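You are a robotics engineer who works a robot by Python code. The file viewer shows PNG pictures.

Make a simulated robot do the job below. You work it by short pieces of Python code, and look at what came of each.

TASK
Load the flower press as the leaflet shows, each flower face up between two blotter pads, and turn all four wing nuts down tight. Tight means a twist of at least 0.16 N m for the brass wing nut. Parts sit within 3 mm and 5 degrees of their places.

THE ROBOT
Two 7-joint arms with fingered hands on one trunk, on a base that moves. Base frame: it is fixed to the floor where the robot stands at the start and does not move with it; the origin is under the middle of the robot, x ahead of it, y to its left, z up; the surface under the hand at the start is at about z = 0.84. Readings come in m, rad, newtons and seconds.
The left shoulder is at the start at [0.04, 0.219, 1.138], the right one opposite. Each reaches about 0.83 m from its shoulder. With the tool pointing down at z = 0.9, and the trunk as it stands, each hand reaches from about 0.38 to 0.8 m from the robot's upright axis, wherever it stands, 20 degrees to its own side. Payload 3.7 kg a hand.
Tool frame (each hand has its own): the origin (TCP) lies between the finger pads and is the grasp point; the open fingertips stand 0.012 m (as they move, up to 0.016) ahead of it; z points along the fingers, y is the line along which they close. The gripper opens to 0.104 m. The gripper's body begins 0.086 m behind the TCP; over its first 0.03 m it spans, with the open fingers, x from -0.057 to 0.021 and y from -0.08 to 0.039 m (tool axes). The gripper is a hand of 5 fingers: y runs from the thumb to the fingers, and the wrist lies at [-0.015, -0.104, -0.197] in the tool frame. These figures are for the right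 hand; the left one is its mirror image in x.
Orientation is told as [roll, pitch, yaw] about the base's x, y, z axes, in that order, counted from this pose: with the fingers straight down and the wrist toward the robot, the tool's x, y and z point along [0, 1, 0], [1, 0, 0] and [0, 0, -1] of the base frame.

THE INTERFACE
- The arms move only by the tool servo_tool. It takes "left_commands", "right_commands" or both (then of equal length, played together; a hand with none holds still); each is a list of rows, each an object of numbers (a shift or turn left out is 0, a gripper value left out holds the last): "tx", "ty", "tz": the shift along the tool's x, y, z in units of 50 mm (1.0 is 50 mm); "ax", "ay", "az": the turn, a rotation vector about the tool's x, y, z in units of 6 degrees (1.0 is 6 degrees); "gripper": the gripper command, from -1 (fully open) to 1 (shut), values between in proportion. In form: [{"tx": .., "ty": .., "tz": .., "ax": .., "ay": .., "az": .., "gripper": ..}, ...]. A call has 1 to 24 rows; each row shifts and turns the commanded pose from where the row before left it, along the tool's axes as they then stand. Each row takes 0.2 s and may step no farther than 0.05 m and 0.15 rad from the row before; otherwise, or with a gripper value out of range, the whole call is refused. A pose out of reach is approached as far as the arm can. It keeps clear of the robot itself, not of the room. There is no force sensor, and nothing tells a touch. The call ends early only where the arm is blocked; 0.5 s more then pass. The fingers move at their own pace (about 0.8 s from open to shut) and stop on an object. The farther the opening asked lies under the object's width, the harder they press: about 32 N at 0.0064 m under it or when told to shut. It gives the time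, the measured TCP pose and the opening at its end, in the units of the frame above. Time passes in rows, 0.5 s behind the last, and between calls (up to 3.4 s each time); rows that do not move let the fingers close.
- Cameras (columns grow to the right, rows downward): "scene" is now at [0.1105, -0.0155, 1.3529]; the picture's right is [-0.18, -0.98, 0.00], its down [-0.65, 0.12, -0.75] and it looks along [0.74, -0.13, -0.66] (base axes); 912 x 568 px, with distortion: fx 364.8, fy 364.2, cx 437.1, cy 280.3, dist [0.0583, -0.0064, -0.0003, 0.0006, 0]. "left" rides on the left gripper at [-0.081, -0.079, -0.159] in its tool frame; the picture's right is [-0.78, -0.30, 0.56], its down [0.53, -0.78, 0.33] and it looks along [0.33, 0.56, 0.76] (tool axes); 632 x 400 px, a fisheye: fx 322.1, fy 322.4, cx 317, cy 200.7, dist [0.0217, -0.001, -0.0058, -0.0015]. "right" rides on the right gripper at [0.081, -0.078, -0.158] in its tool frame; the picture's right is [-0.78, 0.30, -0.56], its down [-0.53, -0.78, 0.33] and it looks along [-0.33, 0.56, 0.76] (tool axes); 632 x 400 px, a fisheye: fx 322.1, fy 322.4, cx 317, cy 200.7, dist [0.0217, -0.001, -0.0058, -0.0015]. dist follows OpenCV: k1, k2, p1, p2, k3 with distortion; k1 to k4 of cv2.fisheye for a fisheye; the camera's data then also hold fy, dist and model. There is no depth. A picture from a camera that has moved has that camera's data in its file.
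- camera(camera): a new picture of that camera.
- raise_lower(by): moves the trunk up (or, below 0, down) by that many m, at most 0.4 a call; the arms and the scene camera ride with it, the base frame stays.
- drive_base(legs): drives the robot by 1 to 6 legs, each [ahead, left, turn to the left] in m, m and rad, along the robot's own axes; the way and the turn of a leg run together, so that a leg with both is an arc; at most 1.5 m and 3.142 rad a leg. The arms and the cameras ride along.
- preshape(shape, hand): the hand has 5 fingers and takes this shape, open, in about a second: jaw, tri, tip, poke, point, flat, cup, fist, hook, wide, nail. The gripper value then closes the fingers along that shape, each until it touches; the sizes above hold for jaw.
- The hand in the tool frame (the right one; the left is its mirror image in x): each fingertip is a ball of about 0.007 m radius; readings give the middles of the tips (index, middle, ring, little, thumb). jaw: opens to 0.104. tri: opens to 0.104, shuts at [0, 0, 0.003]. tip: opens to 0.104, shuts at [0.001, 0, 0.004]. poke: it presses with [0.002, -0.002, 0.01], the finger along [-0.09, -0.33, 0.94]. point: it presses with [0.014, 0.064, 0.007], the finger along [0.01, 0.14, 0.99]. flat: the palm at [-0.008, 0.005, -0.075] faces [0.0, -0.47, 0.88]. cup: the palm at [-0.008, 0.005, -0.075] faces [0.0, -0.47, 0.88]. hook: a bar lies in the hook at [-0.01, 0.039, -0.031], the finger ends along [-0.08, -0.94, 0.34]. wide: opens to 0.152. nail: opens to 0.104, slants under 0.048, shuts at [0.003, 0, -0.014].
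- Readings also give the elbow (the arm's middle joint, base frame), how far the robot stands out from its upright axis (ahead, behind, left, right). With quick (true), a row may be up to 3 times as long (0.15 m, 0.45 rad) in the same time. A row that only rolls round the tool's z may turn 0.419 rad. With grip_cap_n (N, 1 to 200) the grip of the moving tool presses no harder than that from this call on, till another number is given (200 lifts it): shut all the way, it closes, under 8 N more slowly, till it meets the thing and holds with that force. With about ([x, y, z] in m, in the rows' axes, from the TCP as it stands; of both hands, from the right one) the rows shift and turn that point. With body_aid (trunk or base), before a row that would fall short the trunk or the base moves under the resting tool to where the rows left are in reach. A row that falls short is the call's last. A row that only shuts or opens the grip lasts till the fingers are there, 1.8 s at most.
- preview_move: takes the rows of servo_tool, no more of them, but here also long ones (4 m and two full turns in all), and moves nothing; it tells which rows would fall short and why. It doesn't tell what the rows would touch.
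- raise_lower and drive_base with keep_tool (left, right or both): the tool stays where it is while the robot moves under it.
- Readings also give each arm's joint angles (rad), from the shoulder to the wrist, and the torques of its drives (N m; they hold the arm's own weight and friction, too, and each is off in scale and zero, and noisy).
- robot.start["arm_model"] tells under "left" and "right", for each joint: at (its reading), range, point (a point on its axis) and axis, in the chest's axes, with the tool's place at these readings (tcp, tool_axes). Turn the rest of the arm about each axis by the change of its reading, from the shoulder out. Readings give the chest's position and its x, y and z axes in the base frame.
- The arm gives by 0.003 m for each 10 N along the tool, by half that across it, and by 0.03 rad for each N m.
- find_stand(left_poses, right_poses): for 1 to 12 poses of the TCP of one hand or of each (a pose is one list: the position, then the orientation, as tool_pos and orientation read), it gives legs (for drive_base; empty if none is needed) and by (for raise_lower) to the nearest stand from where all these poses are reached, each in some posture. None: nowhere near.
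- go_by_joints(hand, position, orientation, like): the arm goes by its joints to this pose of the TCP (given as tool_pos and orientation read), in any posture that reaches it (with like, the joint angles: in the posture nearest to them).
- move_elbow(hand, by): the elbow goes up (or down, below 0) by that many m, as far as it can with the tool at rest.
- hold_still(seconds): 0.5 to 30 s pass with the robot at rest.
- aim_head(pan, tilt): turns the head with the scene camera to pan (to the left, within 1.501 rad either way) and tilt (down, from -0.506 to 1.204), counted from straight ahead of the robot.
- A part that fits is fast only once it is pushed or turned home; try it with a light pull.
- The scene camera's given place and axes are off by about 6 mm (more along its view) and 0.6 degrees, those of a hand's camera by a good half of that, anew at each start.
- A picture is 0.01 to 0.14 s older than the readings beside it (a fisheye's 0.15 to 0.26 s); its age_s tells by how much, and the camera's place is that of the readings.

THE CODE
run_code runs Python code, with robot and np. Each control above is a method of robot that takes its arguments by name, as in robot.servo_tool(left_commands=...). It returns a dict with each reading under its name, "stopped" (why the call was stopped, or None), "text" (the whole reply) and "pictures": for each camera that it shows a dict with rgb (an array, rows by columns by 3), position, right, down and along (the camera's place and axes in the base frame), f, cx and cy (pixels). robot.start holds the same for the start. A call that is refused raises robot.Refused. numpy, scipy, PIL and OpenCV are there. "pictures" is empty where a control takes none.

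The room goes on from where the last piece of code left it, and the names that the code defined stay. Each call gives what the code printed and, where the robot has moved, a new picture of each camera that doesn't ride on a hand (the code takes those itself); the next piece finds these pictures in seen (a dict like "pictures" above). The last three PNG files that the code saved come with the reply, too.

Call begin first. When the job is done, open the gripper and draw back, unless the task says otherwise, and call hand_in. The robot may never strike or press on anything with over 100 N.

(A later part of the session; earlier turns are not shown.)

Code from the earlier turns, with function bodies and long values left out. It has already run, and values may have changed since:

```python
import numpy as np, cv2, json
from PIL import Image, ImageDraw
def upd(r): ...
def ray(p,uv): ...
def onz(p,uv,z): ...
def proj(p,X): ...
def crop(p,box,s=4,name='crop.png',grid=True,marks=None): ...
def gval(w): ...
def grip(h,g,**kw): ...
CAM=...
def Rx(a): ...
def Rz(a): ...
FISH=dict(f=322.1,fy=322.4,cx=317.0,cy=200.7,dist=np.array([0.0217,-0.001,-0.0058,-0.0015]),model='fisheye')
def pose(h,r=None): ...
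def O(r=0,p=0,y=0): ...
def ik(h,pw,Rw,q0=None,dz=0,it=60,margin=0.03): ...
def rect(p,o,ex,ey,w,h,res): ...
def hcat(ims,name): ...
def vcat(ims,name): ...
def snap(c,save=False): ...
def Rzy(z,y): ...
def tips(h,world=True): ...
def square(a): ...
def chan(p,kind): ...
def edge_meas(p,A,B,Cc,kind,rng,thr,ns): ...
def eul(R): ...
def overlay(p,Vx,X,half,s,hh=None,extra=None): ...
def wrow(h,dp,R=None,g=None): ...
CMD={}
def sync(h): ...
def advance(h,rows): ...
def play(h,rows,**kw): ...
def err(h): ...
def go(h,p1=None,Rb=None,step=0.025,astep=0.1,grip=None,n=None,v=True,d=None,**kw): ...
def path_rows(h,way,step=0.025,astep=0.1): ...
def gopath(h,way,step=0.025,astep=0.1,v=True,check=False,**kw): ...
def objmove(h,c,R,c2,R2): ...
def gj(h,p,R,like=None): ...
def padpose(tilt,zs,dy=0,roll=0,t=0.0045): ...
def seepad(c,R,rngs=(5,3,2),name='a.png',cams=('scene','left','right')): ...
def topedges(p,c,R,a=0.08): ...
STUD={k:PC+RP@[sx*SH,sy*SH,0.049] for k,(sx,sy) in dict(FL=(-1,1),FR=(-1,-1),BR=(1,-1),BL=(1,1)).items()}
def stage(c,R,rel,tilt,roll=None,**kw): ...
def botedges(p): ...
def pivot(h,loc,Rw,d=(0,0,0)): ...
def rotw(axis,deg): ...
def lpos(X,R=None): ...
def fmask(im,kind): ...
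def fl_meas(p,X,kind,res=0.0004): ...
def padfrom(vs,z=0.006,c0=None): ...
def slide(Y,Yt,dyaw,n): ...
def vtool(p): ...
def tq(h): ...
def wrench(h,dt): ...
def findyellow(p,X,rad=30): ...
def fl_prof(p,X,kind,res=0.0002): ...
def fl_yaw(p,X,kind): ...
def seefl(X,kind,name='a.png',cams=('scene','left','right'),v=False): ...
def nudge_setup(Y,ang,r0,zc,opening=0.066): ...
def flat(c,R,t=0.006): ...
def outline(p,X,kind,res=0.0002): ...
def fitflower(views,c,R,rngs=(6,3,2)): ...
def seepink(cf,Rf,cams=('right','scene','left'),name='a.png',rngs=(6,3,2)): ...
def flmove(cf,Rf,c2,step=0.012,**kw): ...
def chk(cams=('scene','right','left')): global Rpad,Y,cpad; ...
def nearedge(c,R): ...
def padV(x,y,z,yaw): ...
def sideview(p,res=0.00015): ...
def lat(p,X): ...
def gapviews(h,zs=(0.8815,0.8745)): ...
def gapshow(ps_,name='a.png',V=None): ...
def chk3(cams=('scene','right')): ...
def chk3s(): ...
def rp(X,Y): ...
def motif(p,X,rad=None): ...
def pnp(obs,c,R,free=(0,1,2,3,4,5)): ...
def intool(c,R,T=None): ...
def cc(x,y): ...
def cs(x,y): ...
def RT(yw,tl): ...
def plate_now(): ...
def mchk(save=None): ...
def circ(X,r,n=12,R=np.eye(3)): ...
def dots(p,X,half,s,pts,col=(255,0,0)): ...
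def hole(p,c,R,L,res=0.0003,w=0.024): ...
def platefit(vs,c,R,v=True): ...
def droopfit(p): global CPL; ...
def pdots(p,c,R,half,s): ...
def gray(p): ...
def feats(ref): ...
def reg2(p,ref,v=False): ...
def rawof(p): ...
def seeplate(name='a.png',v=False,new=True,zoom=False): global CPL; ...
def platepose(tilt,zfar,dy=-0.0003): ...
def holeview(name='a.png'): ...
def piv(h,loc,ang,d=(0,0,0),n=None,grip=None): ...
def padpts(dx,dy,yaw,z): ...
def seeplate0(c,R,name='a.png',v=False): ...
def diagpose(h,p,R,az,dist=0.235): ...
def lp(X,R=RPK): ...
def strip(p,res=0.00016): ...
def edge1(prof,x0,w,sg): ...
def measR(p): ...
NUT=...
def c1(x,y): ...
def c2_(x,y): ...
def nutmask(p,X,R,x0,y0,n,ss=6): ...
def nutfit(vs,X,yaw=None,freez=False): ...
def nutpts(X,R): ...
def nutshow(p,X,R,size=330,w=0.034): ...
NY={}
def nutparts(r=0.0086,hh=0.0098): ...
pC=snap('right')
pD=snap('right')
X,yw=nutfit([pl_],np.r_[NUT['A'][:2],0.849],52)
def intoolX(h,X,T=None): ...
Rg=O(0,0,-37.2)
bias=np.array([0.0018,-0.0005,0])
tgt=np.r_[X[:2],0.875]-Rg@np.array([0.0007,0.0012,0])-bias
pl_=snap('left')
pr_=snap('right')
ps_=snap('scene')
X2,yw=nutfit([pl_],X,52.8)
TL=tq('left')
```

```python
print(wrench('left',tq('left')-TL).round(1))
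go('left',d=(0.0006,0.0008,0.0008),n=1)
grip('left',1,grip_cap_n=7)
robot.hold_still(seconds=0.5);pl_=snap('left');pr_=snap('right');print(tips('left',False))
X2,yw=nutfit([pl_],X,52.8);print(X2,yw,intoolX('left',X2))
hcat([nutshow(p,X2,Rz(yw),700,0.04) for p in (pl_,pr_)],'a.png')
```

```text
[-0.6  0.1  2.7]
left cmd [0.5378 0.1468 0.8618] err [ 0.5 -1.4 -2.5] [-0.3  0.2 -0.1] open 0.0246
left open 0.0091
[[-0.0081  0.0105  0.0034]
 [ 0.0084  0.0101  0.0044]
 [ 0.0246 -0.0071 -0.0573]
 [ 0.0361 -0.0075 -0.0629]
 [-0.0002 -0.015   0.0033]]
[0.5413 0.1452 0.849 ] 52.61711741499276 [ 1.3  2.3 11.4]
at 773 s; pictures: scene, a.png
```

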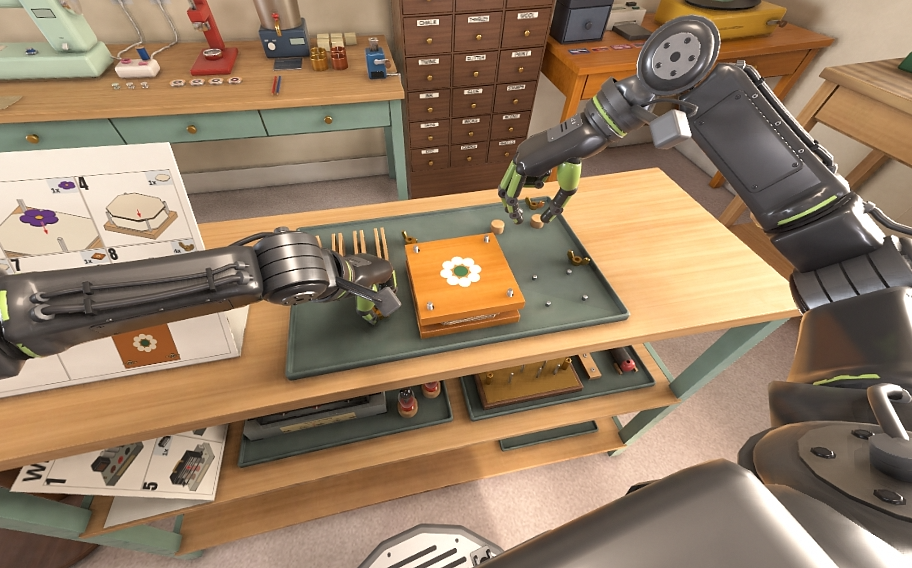

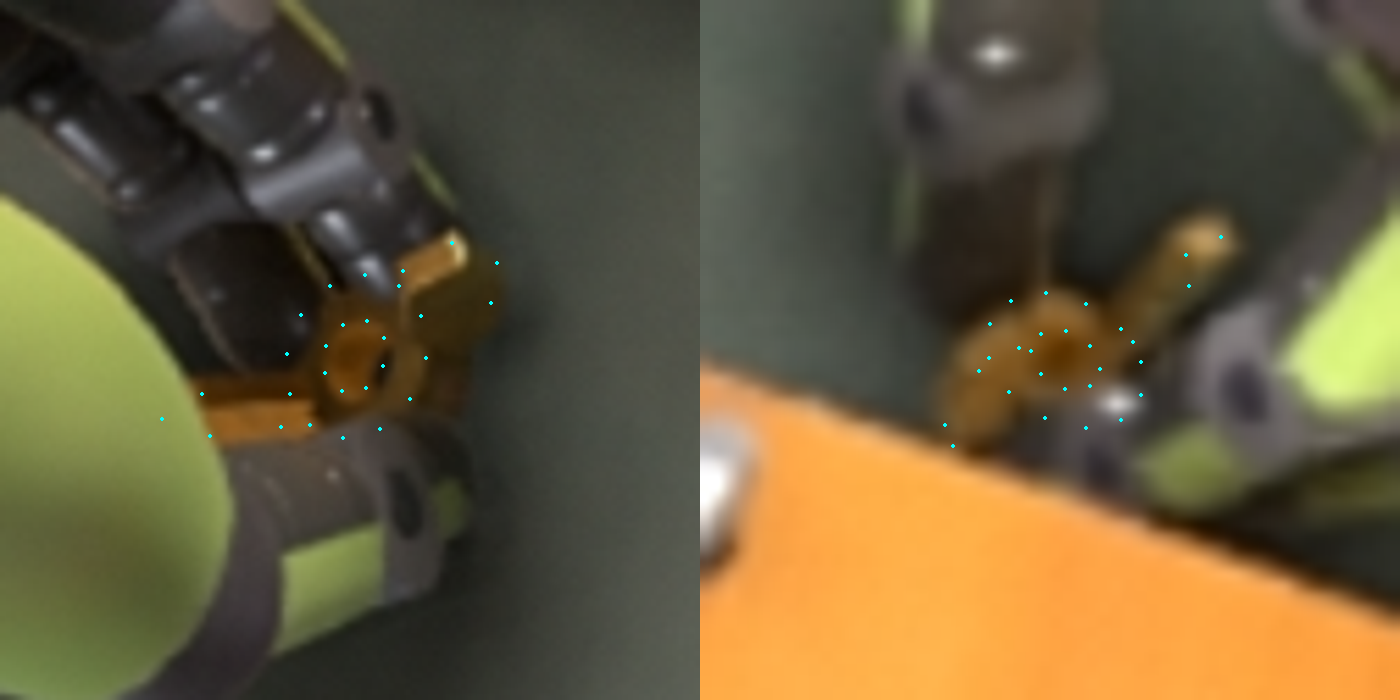

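```python
grip('left',1,grip_cap_n=14)
go('left',d=(0,0,0.012),step=0.004)
robot.hold_still(seconds=0.5);p1_=snap('left');print(tips('left',False))
pt,Rt=pose('left');Xn=pt+Rt@np.array([0.0013,0.0023,0.0114]);Rn=Rz(52.6)
hcat([nutshow(pl_,X2,Rz(yw),600,0.04),nutshow(p1_,Xn,Rn,600,0.04),nutshow(snap('right'),Xn,Rn,600,0.04)],'a.png')
```

```text
left open 0.0059
left cmd [0.5378 0.1468 0.8738] err [ 0.6 -0.2 -2.4] [-0.3  0.2  0. ] open 0.0058
[[-0.0099  0.009   0.0055]
 [ 0.0095  0.0085  0.0037]
 [ 0.0255 -0.0037 -0.0657]
 [ 0.0369 -0.0052 -0.0708]
 [-0.0023 -0.0123  0.0022]]
at 775 s; pictures: scene, a.png
```

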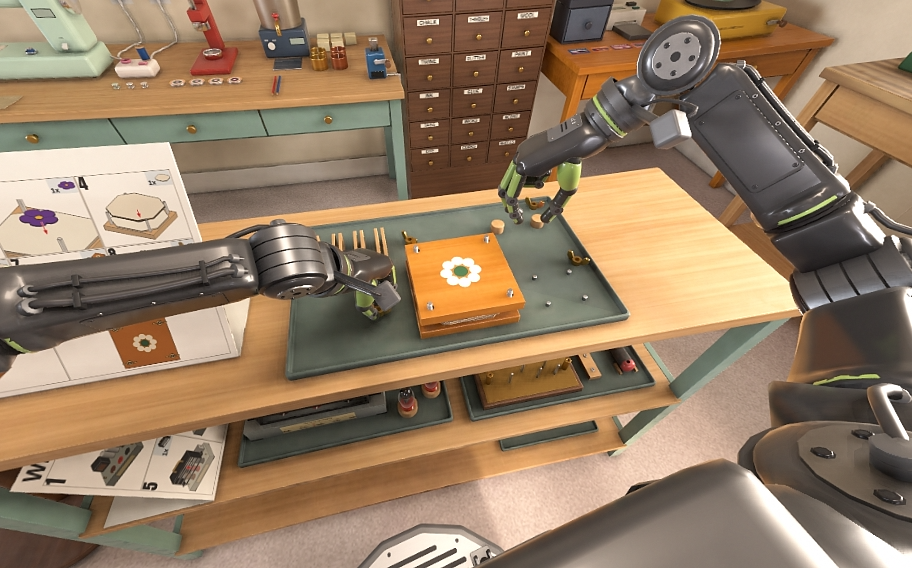

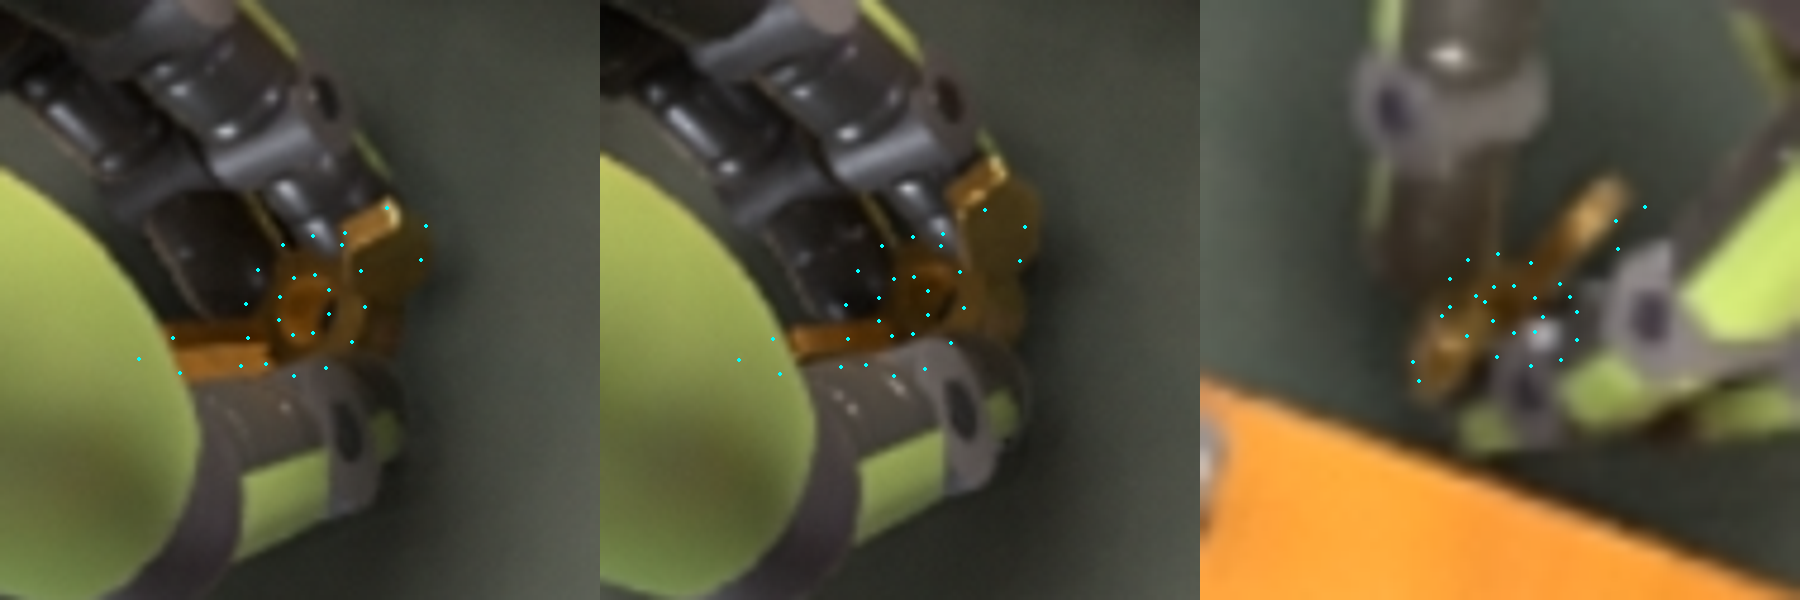

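```python
go('left',d=(0,0,-0.0095),step=0.003)
grip('left',gval(0.024))
robot.hold_still(seconds=0.5);pl_=snap('left');X2,yw=nutfit([pl_],X,55);print(X2,yw,intoolX('left',X2))
nutshow(pl_,X2,Rz(yw),600,0.04).save('a.png')
def lookpose(h,Cp,T,uv,roll):
    d=ray(dict(FISH,position=np.zeros(3),right=np.array([1.,0,0]),down=np.array([0,1.,0]),along=np.array([0,0,1.])),uv)[0]
    f=np.array(T)-Cp;f/=np.linalg.norm(f)
    A=Rzy(d,[0,1,0]);B=Rzy(f,[0,0,-1])@Rz(roll)
    R=B@A.T@CAM[h][1].T;u,s_,vt=np.linalg.svd(R);R=u@vt
    return np.array(Cp)-R@CAM[h][0],R
T=STUD['FL']+[0,0,0.005]
for az in (-100,-120,-140):
  for el in (10,):
    for roll in (0,-25,-50):
        Cp=T+0.26*np.array([np.cos(np.radians(az))*np.cos(np.radians(el)),np.sin(np.radians(az))*np.cos(np.radians(el)),np.sin(np.radians(el))])
        p,R=lookpose('right',Cp,T,(95,200),roll);q,e,P=ik('right',p,R,it=150)
        print(az,el,roll,'cam',Cp.round(3),'tcp',p.round(3),'dist',np.linalg.norm((p-T)[:2]).round(3),'wrist',P[5].round(2),'elbow',P[3].round(2),'e %.4f'%e,q.round(1))
```

```text
left cmd [0.5378 0.1468 0.8643] err [ 2.  -2.  -1.4] [-0.3  0.2  0. ] open 0.0057
left open 0.0237
[0.5401 0.1456 0.849 ] 68.80816348118739 [ 1.9  0.5 13.6]
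-100 10 0 cam [ 0.453 -0.183  0.966] tcp [ 0.594 -0.066  0.905] dist 0.166 wrist [ 0.5  -0.27  0.92] elbow [ 0.21 -0.29  0.92] e 0.0000 [ 0.   0.8  0.   1.6  2.4 -0.9 -1. ]
-100 10 -25 cam [ 0.453 -0.183  0.966] tcp [ 0.6   -0.057  0.958] dist 0.162 wrist [ 0.52 -0.27  0.95] elbow [ 0.23 -0.27  0.91] e 0.0000 [ 0.1  0.8  0.1  1.6  2.4 -1.  -1.4]
-100 10 -50 cam [ 0.453 -0.183  0.966] tcp [ 0.582 -0.045  1.007] dist 0.142 wrist [ 0.52 -0.26  0.99] elbow [ 0.24 -0.27  0.91] e 0.0000 [ 0.2  0.7  0.1  1.6  2.5 -1.2 -1.7]
-120 10 0 cam [ 0.369 -0.153  0.966] tcp [ 0.543 -0.091  0.905] dist 0.166 wrist [ 0.38 -0.25  0.92] elbow [ 0.09 -0.26  0.89] e 0.0001 [-0.4  0.6  0.4  2.   2.1 -0.6 -0.8]
-120 10 -25 cam [ 0.369 -0.153  0.966] tcp [ 0.551 -0.085  0.958] dist 0.162 wrist [ 0.4  -0.25  0.95] elbow [ 0.12 -0.25  0.88] e 0.0000 [-0.3  0.6  0.4  2.   2.2 -0.7 -1.2]
-120 10 -50 cam [ 0.369 -0.153  0.966] tcp [ 0.538 -0.068  1.007] dist 0.142 wrist [ 0.41 -0.25  0.99] elbow [ 0.14 -0.25  0.88] e 0.0000 [-0.2  0.6  0.5  2.   2.2 -0.9 -1.5]
-140 10 0 cam [ 0.301 -0.096  0.966] tcp [ 0.485 -0.097  0.905] dist 0.166 wrist [ 0.28 -0.19  0.92] elbow [ 0.19 -0.38  1.12] e 0.0000 [ 1.1  1.6 -2.1  2.3  1.7  1.1 -0.2]
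-140 10 -25 cam [ 0.301 -0.096  0.966] tcp [ 0.495 -0.094  0.958] dist 0.162 wrist [ 0.3  -0.2   0.95] elbow [ 0.15 -0.38  1.13] e 0.0000 [ 1.3  1.7 -2.2  2.3  1.6  1.  -0.4]
-140 10 -50 cam [ 0.301 -0.096  0.966] tcp [ 0.489 -0.073  1.007] dist 0.142 wrist [ 0.31 -0.2   0.99] elbow [ 0.13 -0.38  1.14] e 0.0000 [ 1.3  1.8 -2.   2.4  1.4  0.8 -0.7]
at 778 s; pictures: scene, a.png
```

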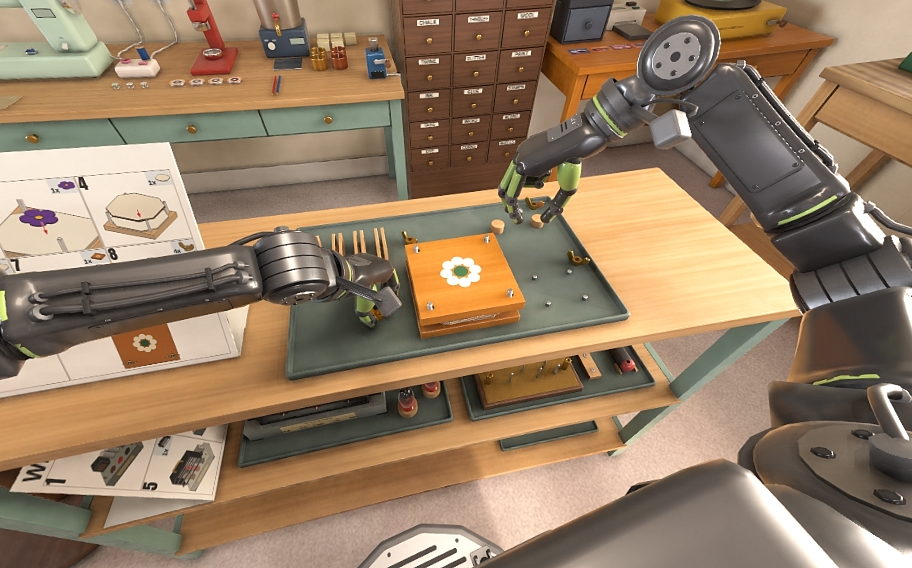

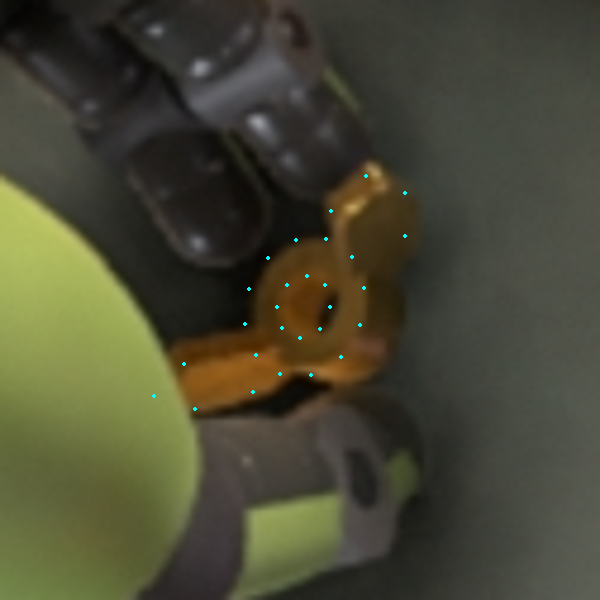

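```python
def sidepose(h,T,az,el=10,roll=-35,dist=0.26,uv=None):
    Cp=T+dist*np.array([np.cos(np.radians(az))*np.cos(np.radians(el)),np.sin(np.radians(az))*np.cos(np.radians(el)),np.sin(np.radians(el))])
    return lookpose(h,Cp,T,uv or ((95,200) if h=='right' else (539,200)),roll)
grip('right',1)
OBR=sidepose('right',STUD['FL']+[0,0,0.005],-112,10,-33)
print(OBR[0])
gopath('right',[(OBR[0]+[0,-0.03,0.06],OBR[1]),OBR],step=0.03,astep=0.13,check=True)
go('left',CMD['left'][0]*[1,1,0]+[0.0003,0,0.8615],O(0,0,-32),step=0.002)
grip('left',1,grip_cap_n=7)
robot.hold_still(seconds=0.5);pl_=snap('left');print(tips('left',False))
go('left',d=(0,0,0.012),step=0.004)
robot.hold_still(seconds=0.5);p1_=snap('left');print(tips('left',False));pr_=snap('right')
hcat([crop(pl_,(270,200,380,310),5.5,None),crop(p1_,(270,200,380,310),5.5,None),Image.fromarray(pr_['rgb'])],'a.png')
```

```text
right open 0.0
[ 0.569  -0.0716  0.9747]
right cmd [ 0.569  -0.0716  0.9747] err [-0.1  3.6  2.3] [ 0.1  0.6 -0.4] open 0.0
left cmd [0.5381 0.1468 0.8615] err [ 1.6 -2.  -1.7] [-0.3  0.1  0.3] open 0.0236
left open 0.0064
[[-0.0098  0.0107  0.005 ]
 [ 0.0083  0.0102  0.0035]
 [ 0.0262 -0.0076 -0.0551]
 [ 0.0358 -0.0081 -0.0615]
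 [ 0.0001 -0.0154  0.0043]]
left cmd [0.5381 0.1468 0.8735] err [ 1.4 -1.8 -1.7] [-0.3  0.1  0.1] open 0.0067
[[-0.0094  0.0098  0.0039]
 [ 0.0094  0.0107  0.0042]
 [ 0.0253 -0.0036 -0.0653]
 [ 0.0375 -0.0063 -0.0694]
 [ 0.0005 -0.0139  0.0029]]
at 788 s; pictures: scene, a.png
```

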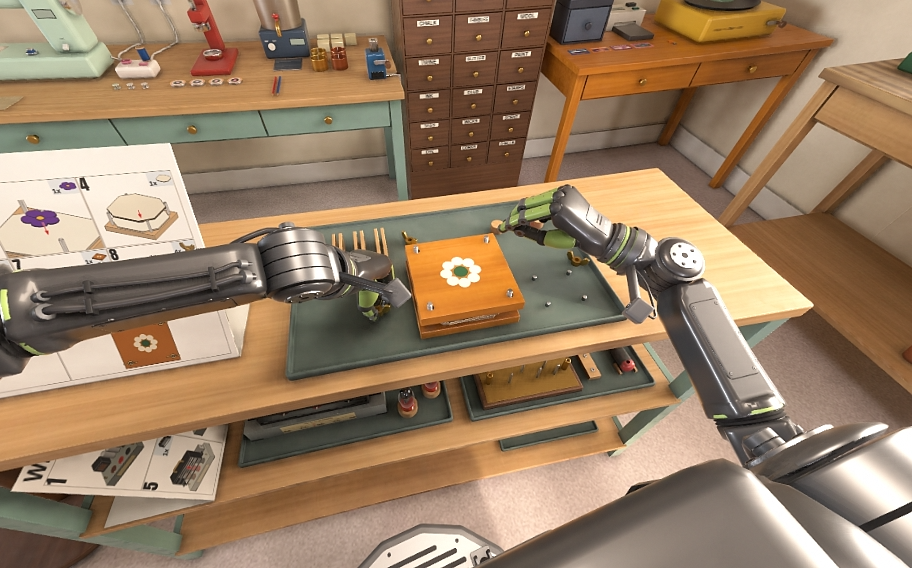

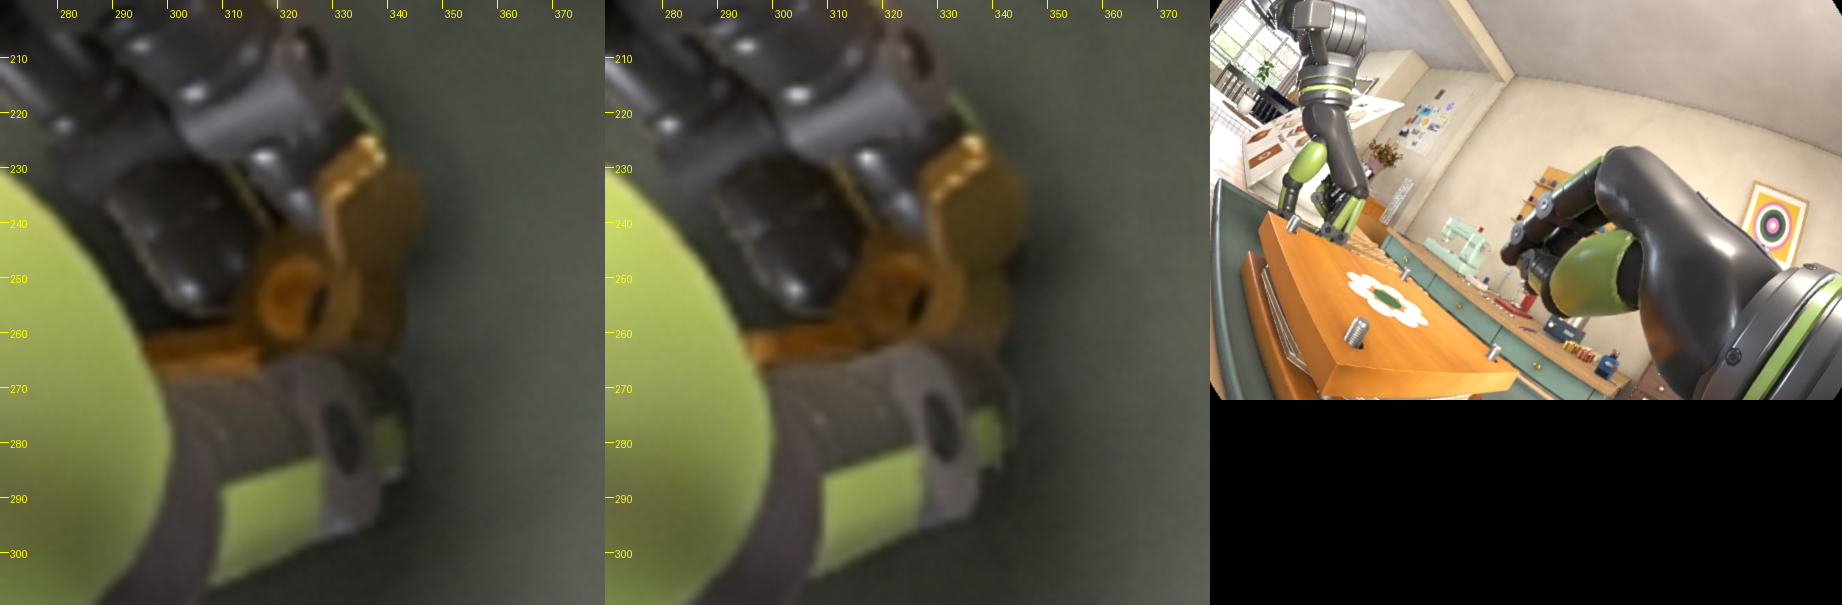

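```python
go('left',np.r_[CMD['left'][0][:2],0.955],step=0.012)
go('left',np.r_[STUD['FL'][:2],0.95],step=0.015)
def sweep(h,p,y0,y1,st=15):
    way=[(p,O(0,0,y)) for y in np.arange(y0,y1+np.sign(y1-y0)*0.1,st*np.sign(y1-y0))]
    return robot.preview_move(**{h+'_commands':path_rows(h,way,0.3,0.5)})['text'].split('\n')[0][:260]
p=np.r_[STUD['FL'][:2],0.93]
print(sweep('left',p,-30,120));print(sweep('left',p,-30,-210))
for y in range(90,-181,-30):
    q,e,P=ik('left',p,O(0,0,y),it=150);print(y,'%.4f'%e,q.round(2),'elbow',P[3].round(2))
robot.hold_still(seconds=0.5);pl_=snap('left');pr_=snap('right')
def sidev(p,X,w=0.07,h=0.07,res=0.0001,marks=None):
    v=np.array(X)-p['position'];v[2]=0;v/=np.linalg.norm(v);ex=np.array([v[1],-v[0],0])
    o=np.array(X)-ex*w/2+[0,0,h*0.65];I=Image.fromarray(rect(p,o,ex,(0,0,-1),w,h,res));d=ImageDraw.Draw(I)
    for z in np.arange(np.ceil((o[2]-h)/0.005),o[2]/0.005)*0.005:
        Y=(o[2]-z)/res;d.line([0,Y,10,Y],fill=(0,0,255));d.text((12,Y-5),'%.0f'%(z*1000),fill=(0,0,255))
    for k in range(-6,7):
        X_=w/2/res+k*0.005/res;d.line([X_,I.height-(18 if k==0 else 8),X_,I.height],fill=(0,0,255))
    if marks is not None:
        for m in np.array(marks).reshape(-1,3):
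            dd=m-p['position'];Y=p['position']+dd*((np.array(X)-p['position'])@v/(dd@v));a=(Y-o)@ex/res;b=(o[2]-Y[2])/res;d.ellipse([a-1.5,b-1.5,a+1.5,b+1.5],fill=(0,255,255))
    return I
hcat([sidev(pr_,STUD['FL']),crop(pl_,(270,190,400,330),5,None,marks=proj(pl_,[STUD['FL']]))],'a.png')
```

```text
left cmd [0.5381 0.1468 0.955 ] err [ 0.6 -2.  -2.6] [-0.3  0.1  0.1] open 0.0067
left cmd [0.4973 0.0687 0.95  ] err [ 1.5 -1.  -1.5] [-0.3  0.1  0.1] open 0.0067
left hand would fall short: row 8, 9, 10, 11 (row 8: joint 2, 6 at its end (1 is at the shoulder); short by 0.002 m and 0.14 rad; no clear posture reaches the last pose from here; it does with the base 0.0 m ahead and -0.1 to the left; it does with the tool tu
left hand would fall short: row 11, 12, 13 (row 11: joint 2 at its end (1 is at the shoulder); short by 0.003 m and 0.14 rad; no clear posture reaches the last pose from here; it does with the base 0.1 m ahead and 0.0 to the left; it does with the tool turned 
90 0.0300 [ 1.71 -0.37 -1.76  1.13  1.63 -1.98  2.88] elbow [0.38 0.28 1.17]
60 0.0017 [ 1.66 -0.37 -1.68  1.26  1.31 -1.98  2.47] elbow [0.39 0.28 1.16]
30 0.0001 [ 1.62 -0.22 -1.64  1.55  1.07 -1.84  2.1 ] elbow [0.4  0.32 1.15]
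0 0.0001 [ 1.65 -0.05 -1.67  1.76  0.99 -1.54  1.71] elbow [0.4  0.38 1.16]
-30 0.0000 [ 1.64  0.1  -1.66  1.82  1.01 -1.18  1.2 ] elbow [0.4  0.43 1.16]
-60 0.0001 [ 1.62  0.19 -1.65  1.73  1.33 -0.89  0.46] elbow [0.39 0.45 1.15]
-90 0.0000 [ 1.56  0.15 -1.59  1.51  1.82 -0.95 -0.44] elbow [0.39 0.44 1.13]
-120 0.0000 [ 1.5   0.01 -1.49  1.2   2.04 -1.31 -1.11] elbow [0.4  0.4  1.11]
-150 0.0000 [ 1.51 -0.22 -1.48  0.83  2.1  -1.69 -1.67] elbow [0.4  0.32 1.12]
-180 0.0131 [ 1.51 -0.37 -1.46  0.64  1.96 -1.98 -2.15] elbow [0.39 0.28 1.12]
at 792 s; pictures: scene, a.png
```

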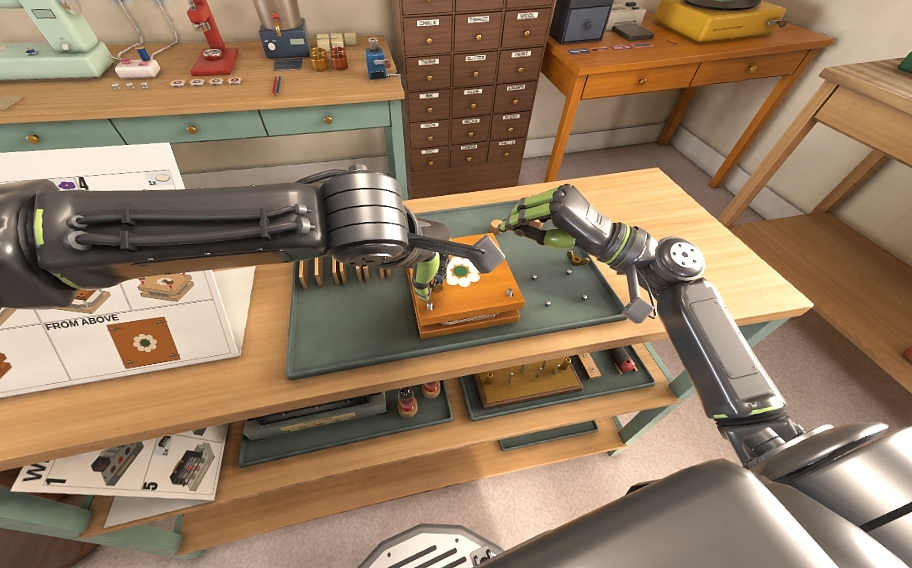

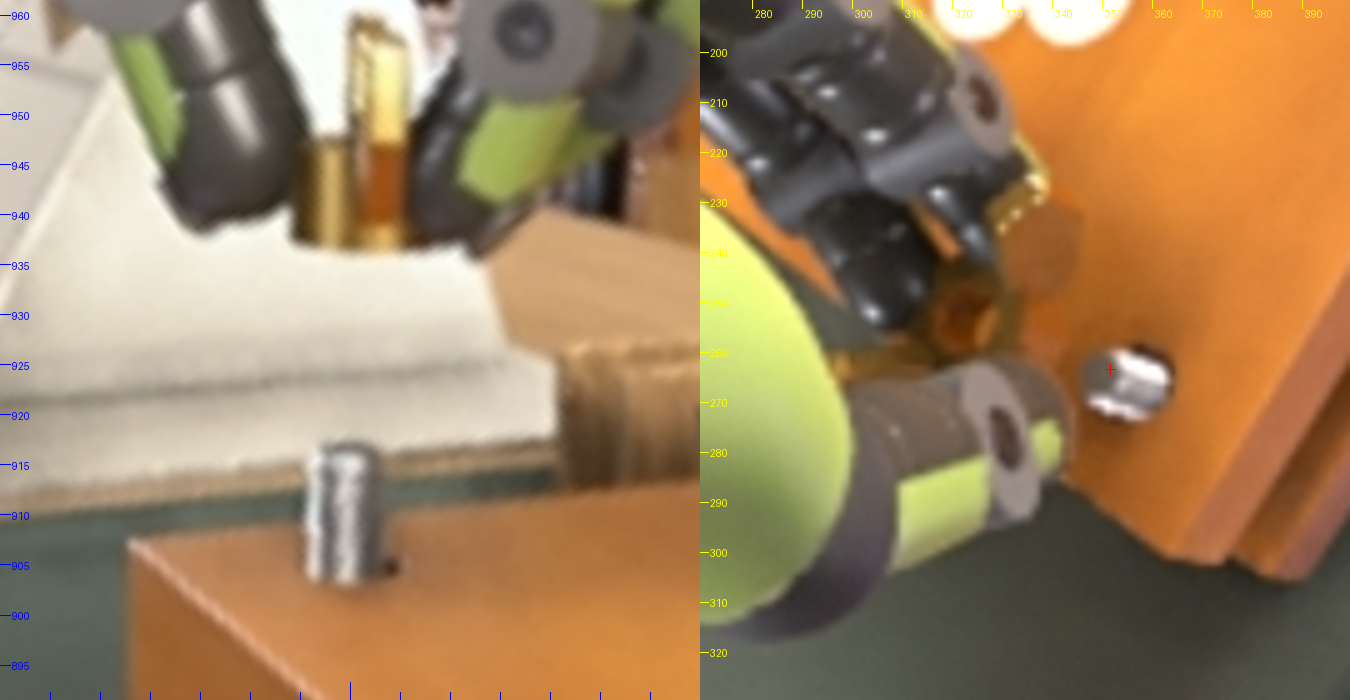

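```python
a=onz(pl_,(322.5,253.5),0.9466);b=onz(pl_,(350.2,263.2),0.916)
print(a,b,(a-b)*1000,'right comp',((a-b)@[0.927,-0.375,0])*1000,intoolX('left',a))
hcat([crop(pl_,(300,225,370,285),12,None,marks=[(322.5,253.5),(350.2,263.2)]),dots(pl_,(a+b)/2,35,12,np.r_[circ(a,0.0086,16),circ(a,0.004),circ(b,0.0034),circ(b-[0,0,0.0125],0.004)],(0,255,255))],'a.png')
```

```text
[0.5008 0.07   0.9466] [0.4983 0.0691 0.916 ] [ 2.4948  0.8467 30.6   ] right comp 1.9951347263429662 [3.  0.5 1.9]
at 792 s; pictures: a.png
```

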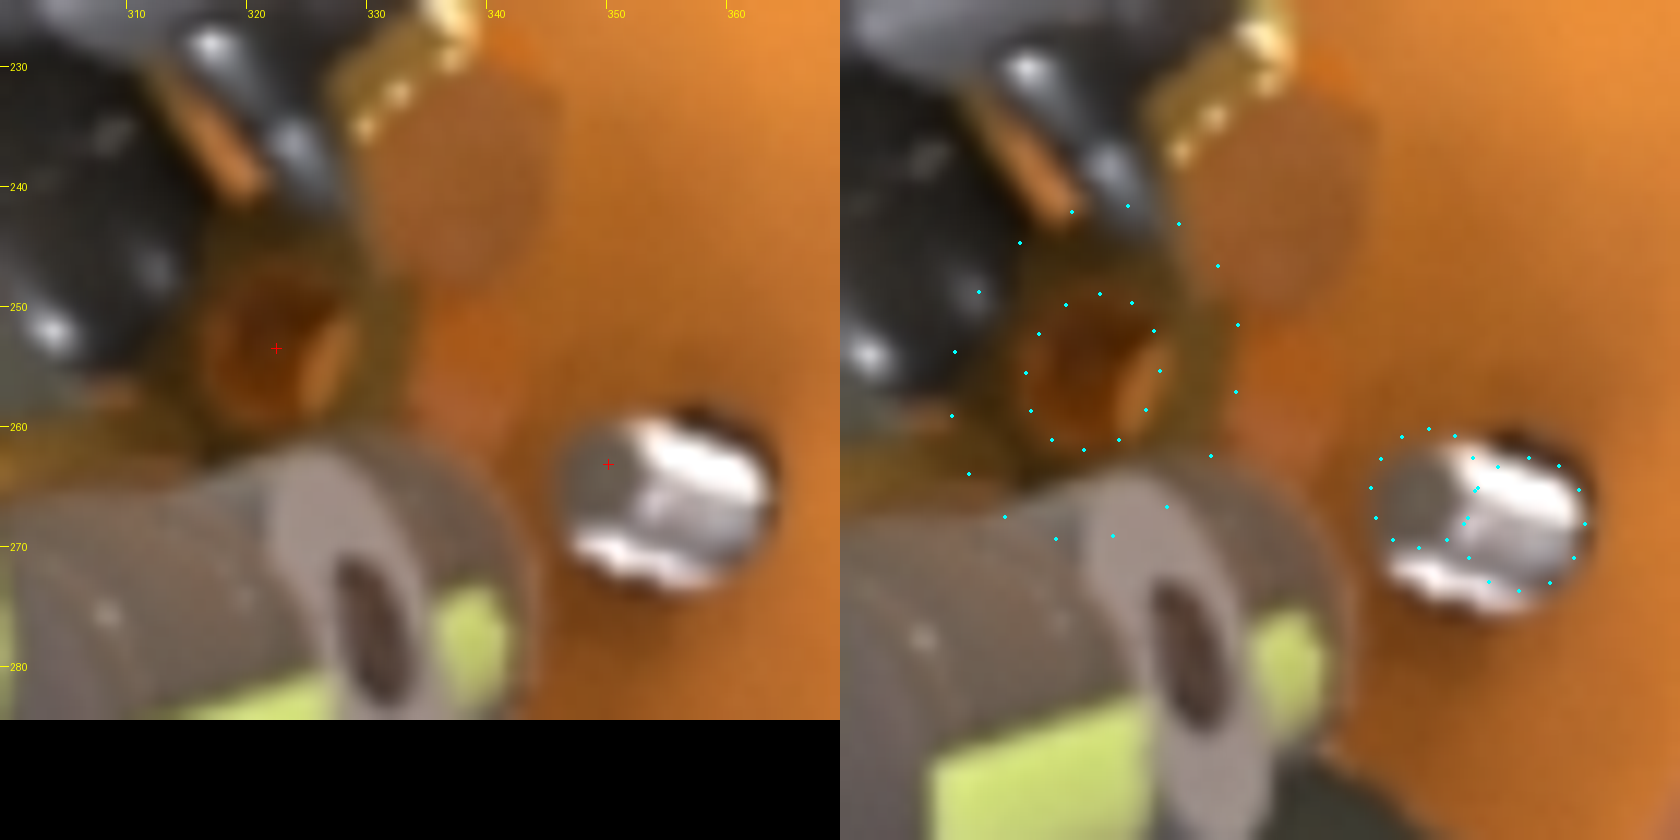

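```python
CALV=[];p=np.r_[STUD['FL'][:2],0.948]
for y in (40,-5,-50,-95,-140):
    go('left',p,O(0,0,y),astep=0.14,v=False);robot.hold_still(seconds=0.5)
    CALV.append((y,snap('left'),snap('right')));print(y,err('left'))
vcat([hcat([sidev(c_[2],STUD['FL']+[0,0,0.005],0.05,0.055,0.000135) for c_ in CALV],None),hcat([crop(c_[1],(305,230,367,285),6,None) for c_ in CALV],None)],'a.png')
```

```text
40 (array([ 1.1, -1.4, -1.3]), array([-0.4,  0. ,  0.3]))
-5 (array([ 1.7, -1.4, -2.4]), array([-0.4, -0.1,  0. ]))
-50 (array([ 2.3, -0.6, -2.1]), array([-0.5, -0.2, -0.1]))
-95 (array([ 2.1, -0.5, -2.4]), array([-0.1, -0.2,  0.1]))
-140 (array([ 2.1,  0.3, -0.9]), array([-0.4, -0. , -0.1]))
at 804 s; pictures: scene, a.png
```

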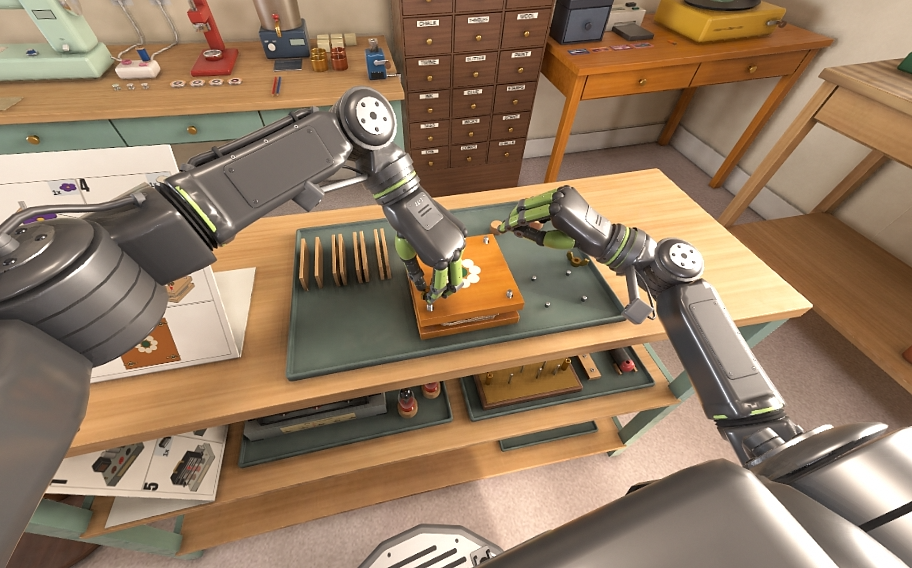

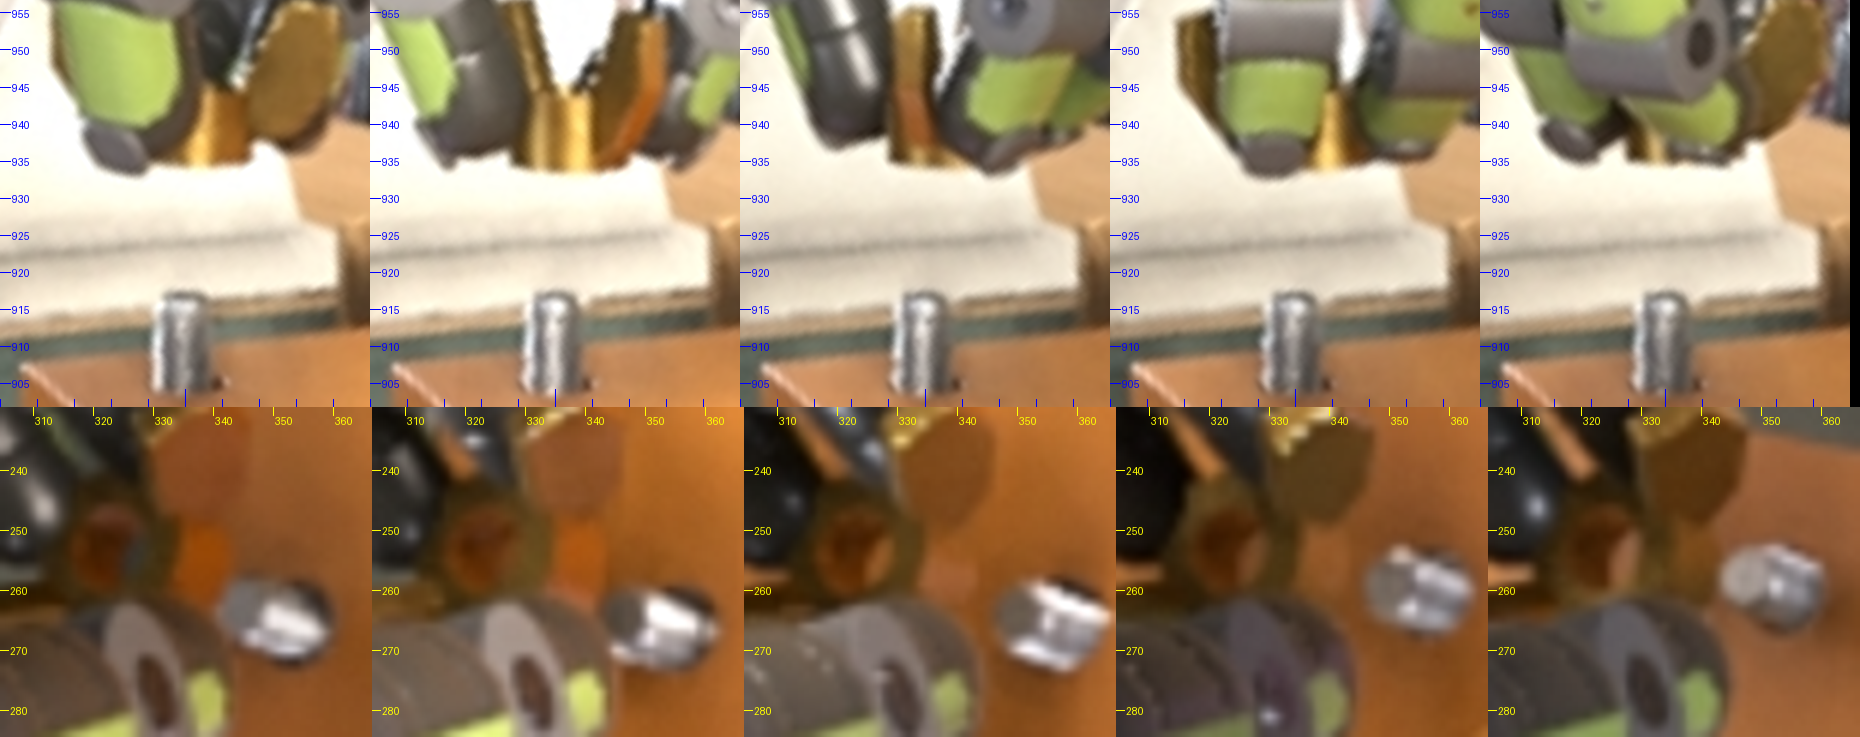

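```python
U=[(345.0,263.0),(347.2,264.5),(350.7,264.5),(350.5,258.8),(347.3,257.2)];ZN=[0.9342,0.9335,0.934,0.9335,0.9345]
A_=[];b_=[]
for (y,pl,pr),u,zn in zip(CALV,U,ZN):
    d=(onz(pl,(322.5,253.3),zn+0.0098)-onz(pl,u,0.9163))[:2]*1000
    print(y,d.round(2),'right',(d@[0.927,-0.375]).round(2))
    A_.append(np.c_[np.eye(2),O(0,0,y)[:2,:2]]);b_.append(d)
x,res_,_,_=np.linalg.lstsq(np.vstack(A_),np.concatenate(b_),rcond=None);print(x.round(2),(np.vstack(A_)@x-np.concatenate(b_)).round(2))
```

```text
40 [1.   0.46] right 0.75
-5 [3.22 1.03] right 2.6
-50 [ 4.79 -0.85] right 4.76
-95 [ 4.65 -1.07] right 4.71
-140 [ 3.17 -0.57] right 3.16
[ 2.77 -0.55  1.41  0.24] [ 1.04  0.22 -0.09 -0.19 -0.78  1.03 -0.49  0.16  0.32 -1.21]
at 804 s; pictures: none, as the robot has not moved
```

```python
DT={'left':(np.array([-140,-95,-50,-5,40.]),np.array([[3.17,-0.57],[4.5,-1.07],[4.6,-0.7],[3.1,0.7],[1.2,0.46]])*1e-3)}
def npos(h,k,y,z,ex=(0,0)):
    Y,D=DT[h];return np.r_[STUD[k][:2]-[np.interp(y,Y,D[:,0]),np.interp(y,Y,D[:,1])]+ex,z]
gopath('left',[(npos('left','FL',y,0.945),O(0,0,y)) for y in (-95,-50,-5,40)],astep=0.14)
go('left',npos('left','FL',40,0.934),step=0.004)
robot.hold_still(seconds=0.5);TL=tq('left');ims=[sidev(snap('right'),STUD['FL'],0.05,0.05,0.00011)];il=[crop(snap('left'),(300,225,365,285),7,None)]
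for z in (0.931,0.929,0.9275):
    go('left',npos('left','FL',40,z),step=0.001,v=False);F=wrench('left',tq('left')-TL);print(z,err('left')[0],F.round(1))
    robot.hold_still(seconds=0.5);ims.append(sidev(snap('right'),STUD['FL'],0.05,0.05,0.00011));il.append(crop(snap('left'),(300,225,365,285),7,None))
    if F[2]>2.5: break
vcat([hcat(ims,None),hcat(il,None)],'a.png')
```

```text
left cmd [0.4961 0.0683 0.945 ] err [ 3.  -0.2 -2.1] [-0.2  0.   0.2] open 0.008
left cmd [0.4961 0.0683 0.934 ] err [ 1.2 -1.1  0.3] [-0.3 -0.1 -0. ] open 0.008
0.931 [ 1.1 -1.9 -0.7] [ 0.3 -0.2  0.2]
0.929 [ 2.6  0.  -0.8] [ 0.4 -0.7 -0.3]
0.9275 [ 0.8 -1.1 -1.8] [ 0.6 -0.2 -0.1]
at 815 s; pictures: scene, a.png
```

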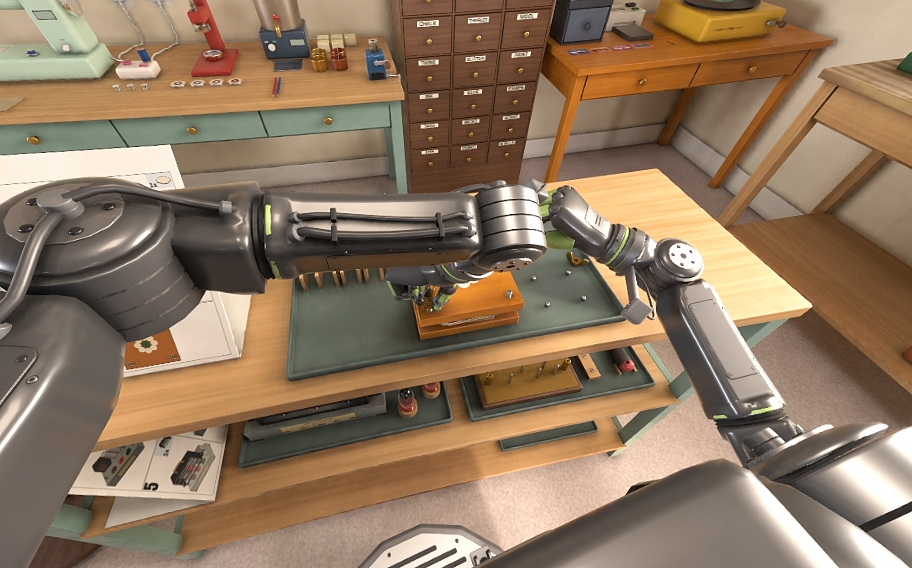

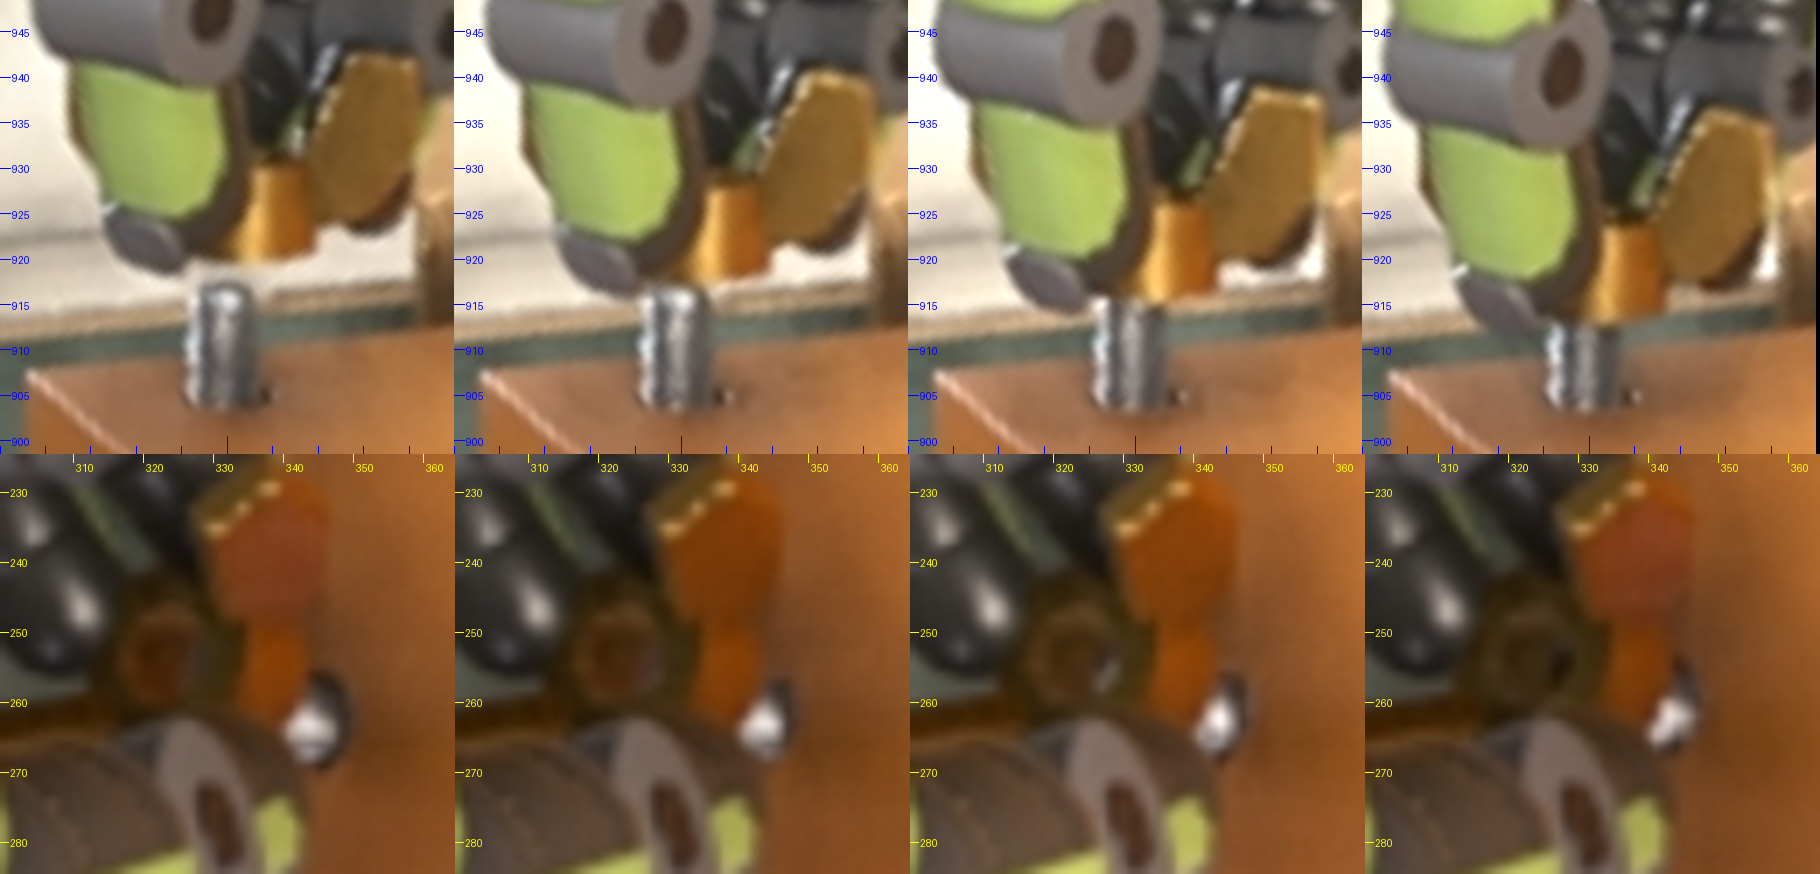

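```python
ims=[];il=[]
for z in (0.9265,0.9255,0.9245,0.9235):
    go('left',npos('left','FL',40,z),step=0.001,v=False);F=wrench('left',tq('left')-TL)
    robot.hold_still(seconds=0.5);F2=wrench('left',tq('left')-TL);r=upd(robot.hold_still(seconds=0.5));F2=wrench('left',tq('left')-TL);print(z,err('left')[0],F.round(1),F2.round(1))
    ims.append(sidev(snap('right'),STUD['FL'],0.05,0.05,0.00011));il.append(crop(snap('left'),(300,225,365,285),7,None))
    if F[2]+F2[2]>4: break
vcat([hcat(ims,None),hcat(il,None)],'a.png')
```

```text
0.9265 [ 0.8  0.8 -1.7] [0.5 0.9 0.2] [ 0.7  0.7 -0.4]
0.9255 [ 1.   1.3 -0.9] [-0.1  0.6  0.2] [-0.2  0.5 -0.5]
0.9245 [ 1.5 -0.1 -1.4] [-0.1  1.9  0.7] [0.  2.1 0. ]
0.9235 [ 1.6 -0.6 -0.1] [0.4 2.4 1.6] [0.  2.6 1.6]
at 822 s; pictures: scene, a.png
```

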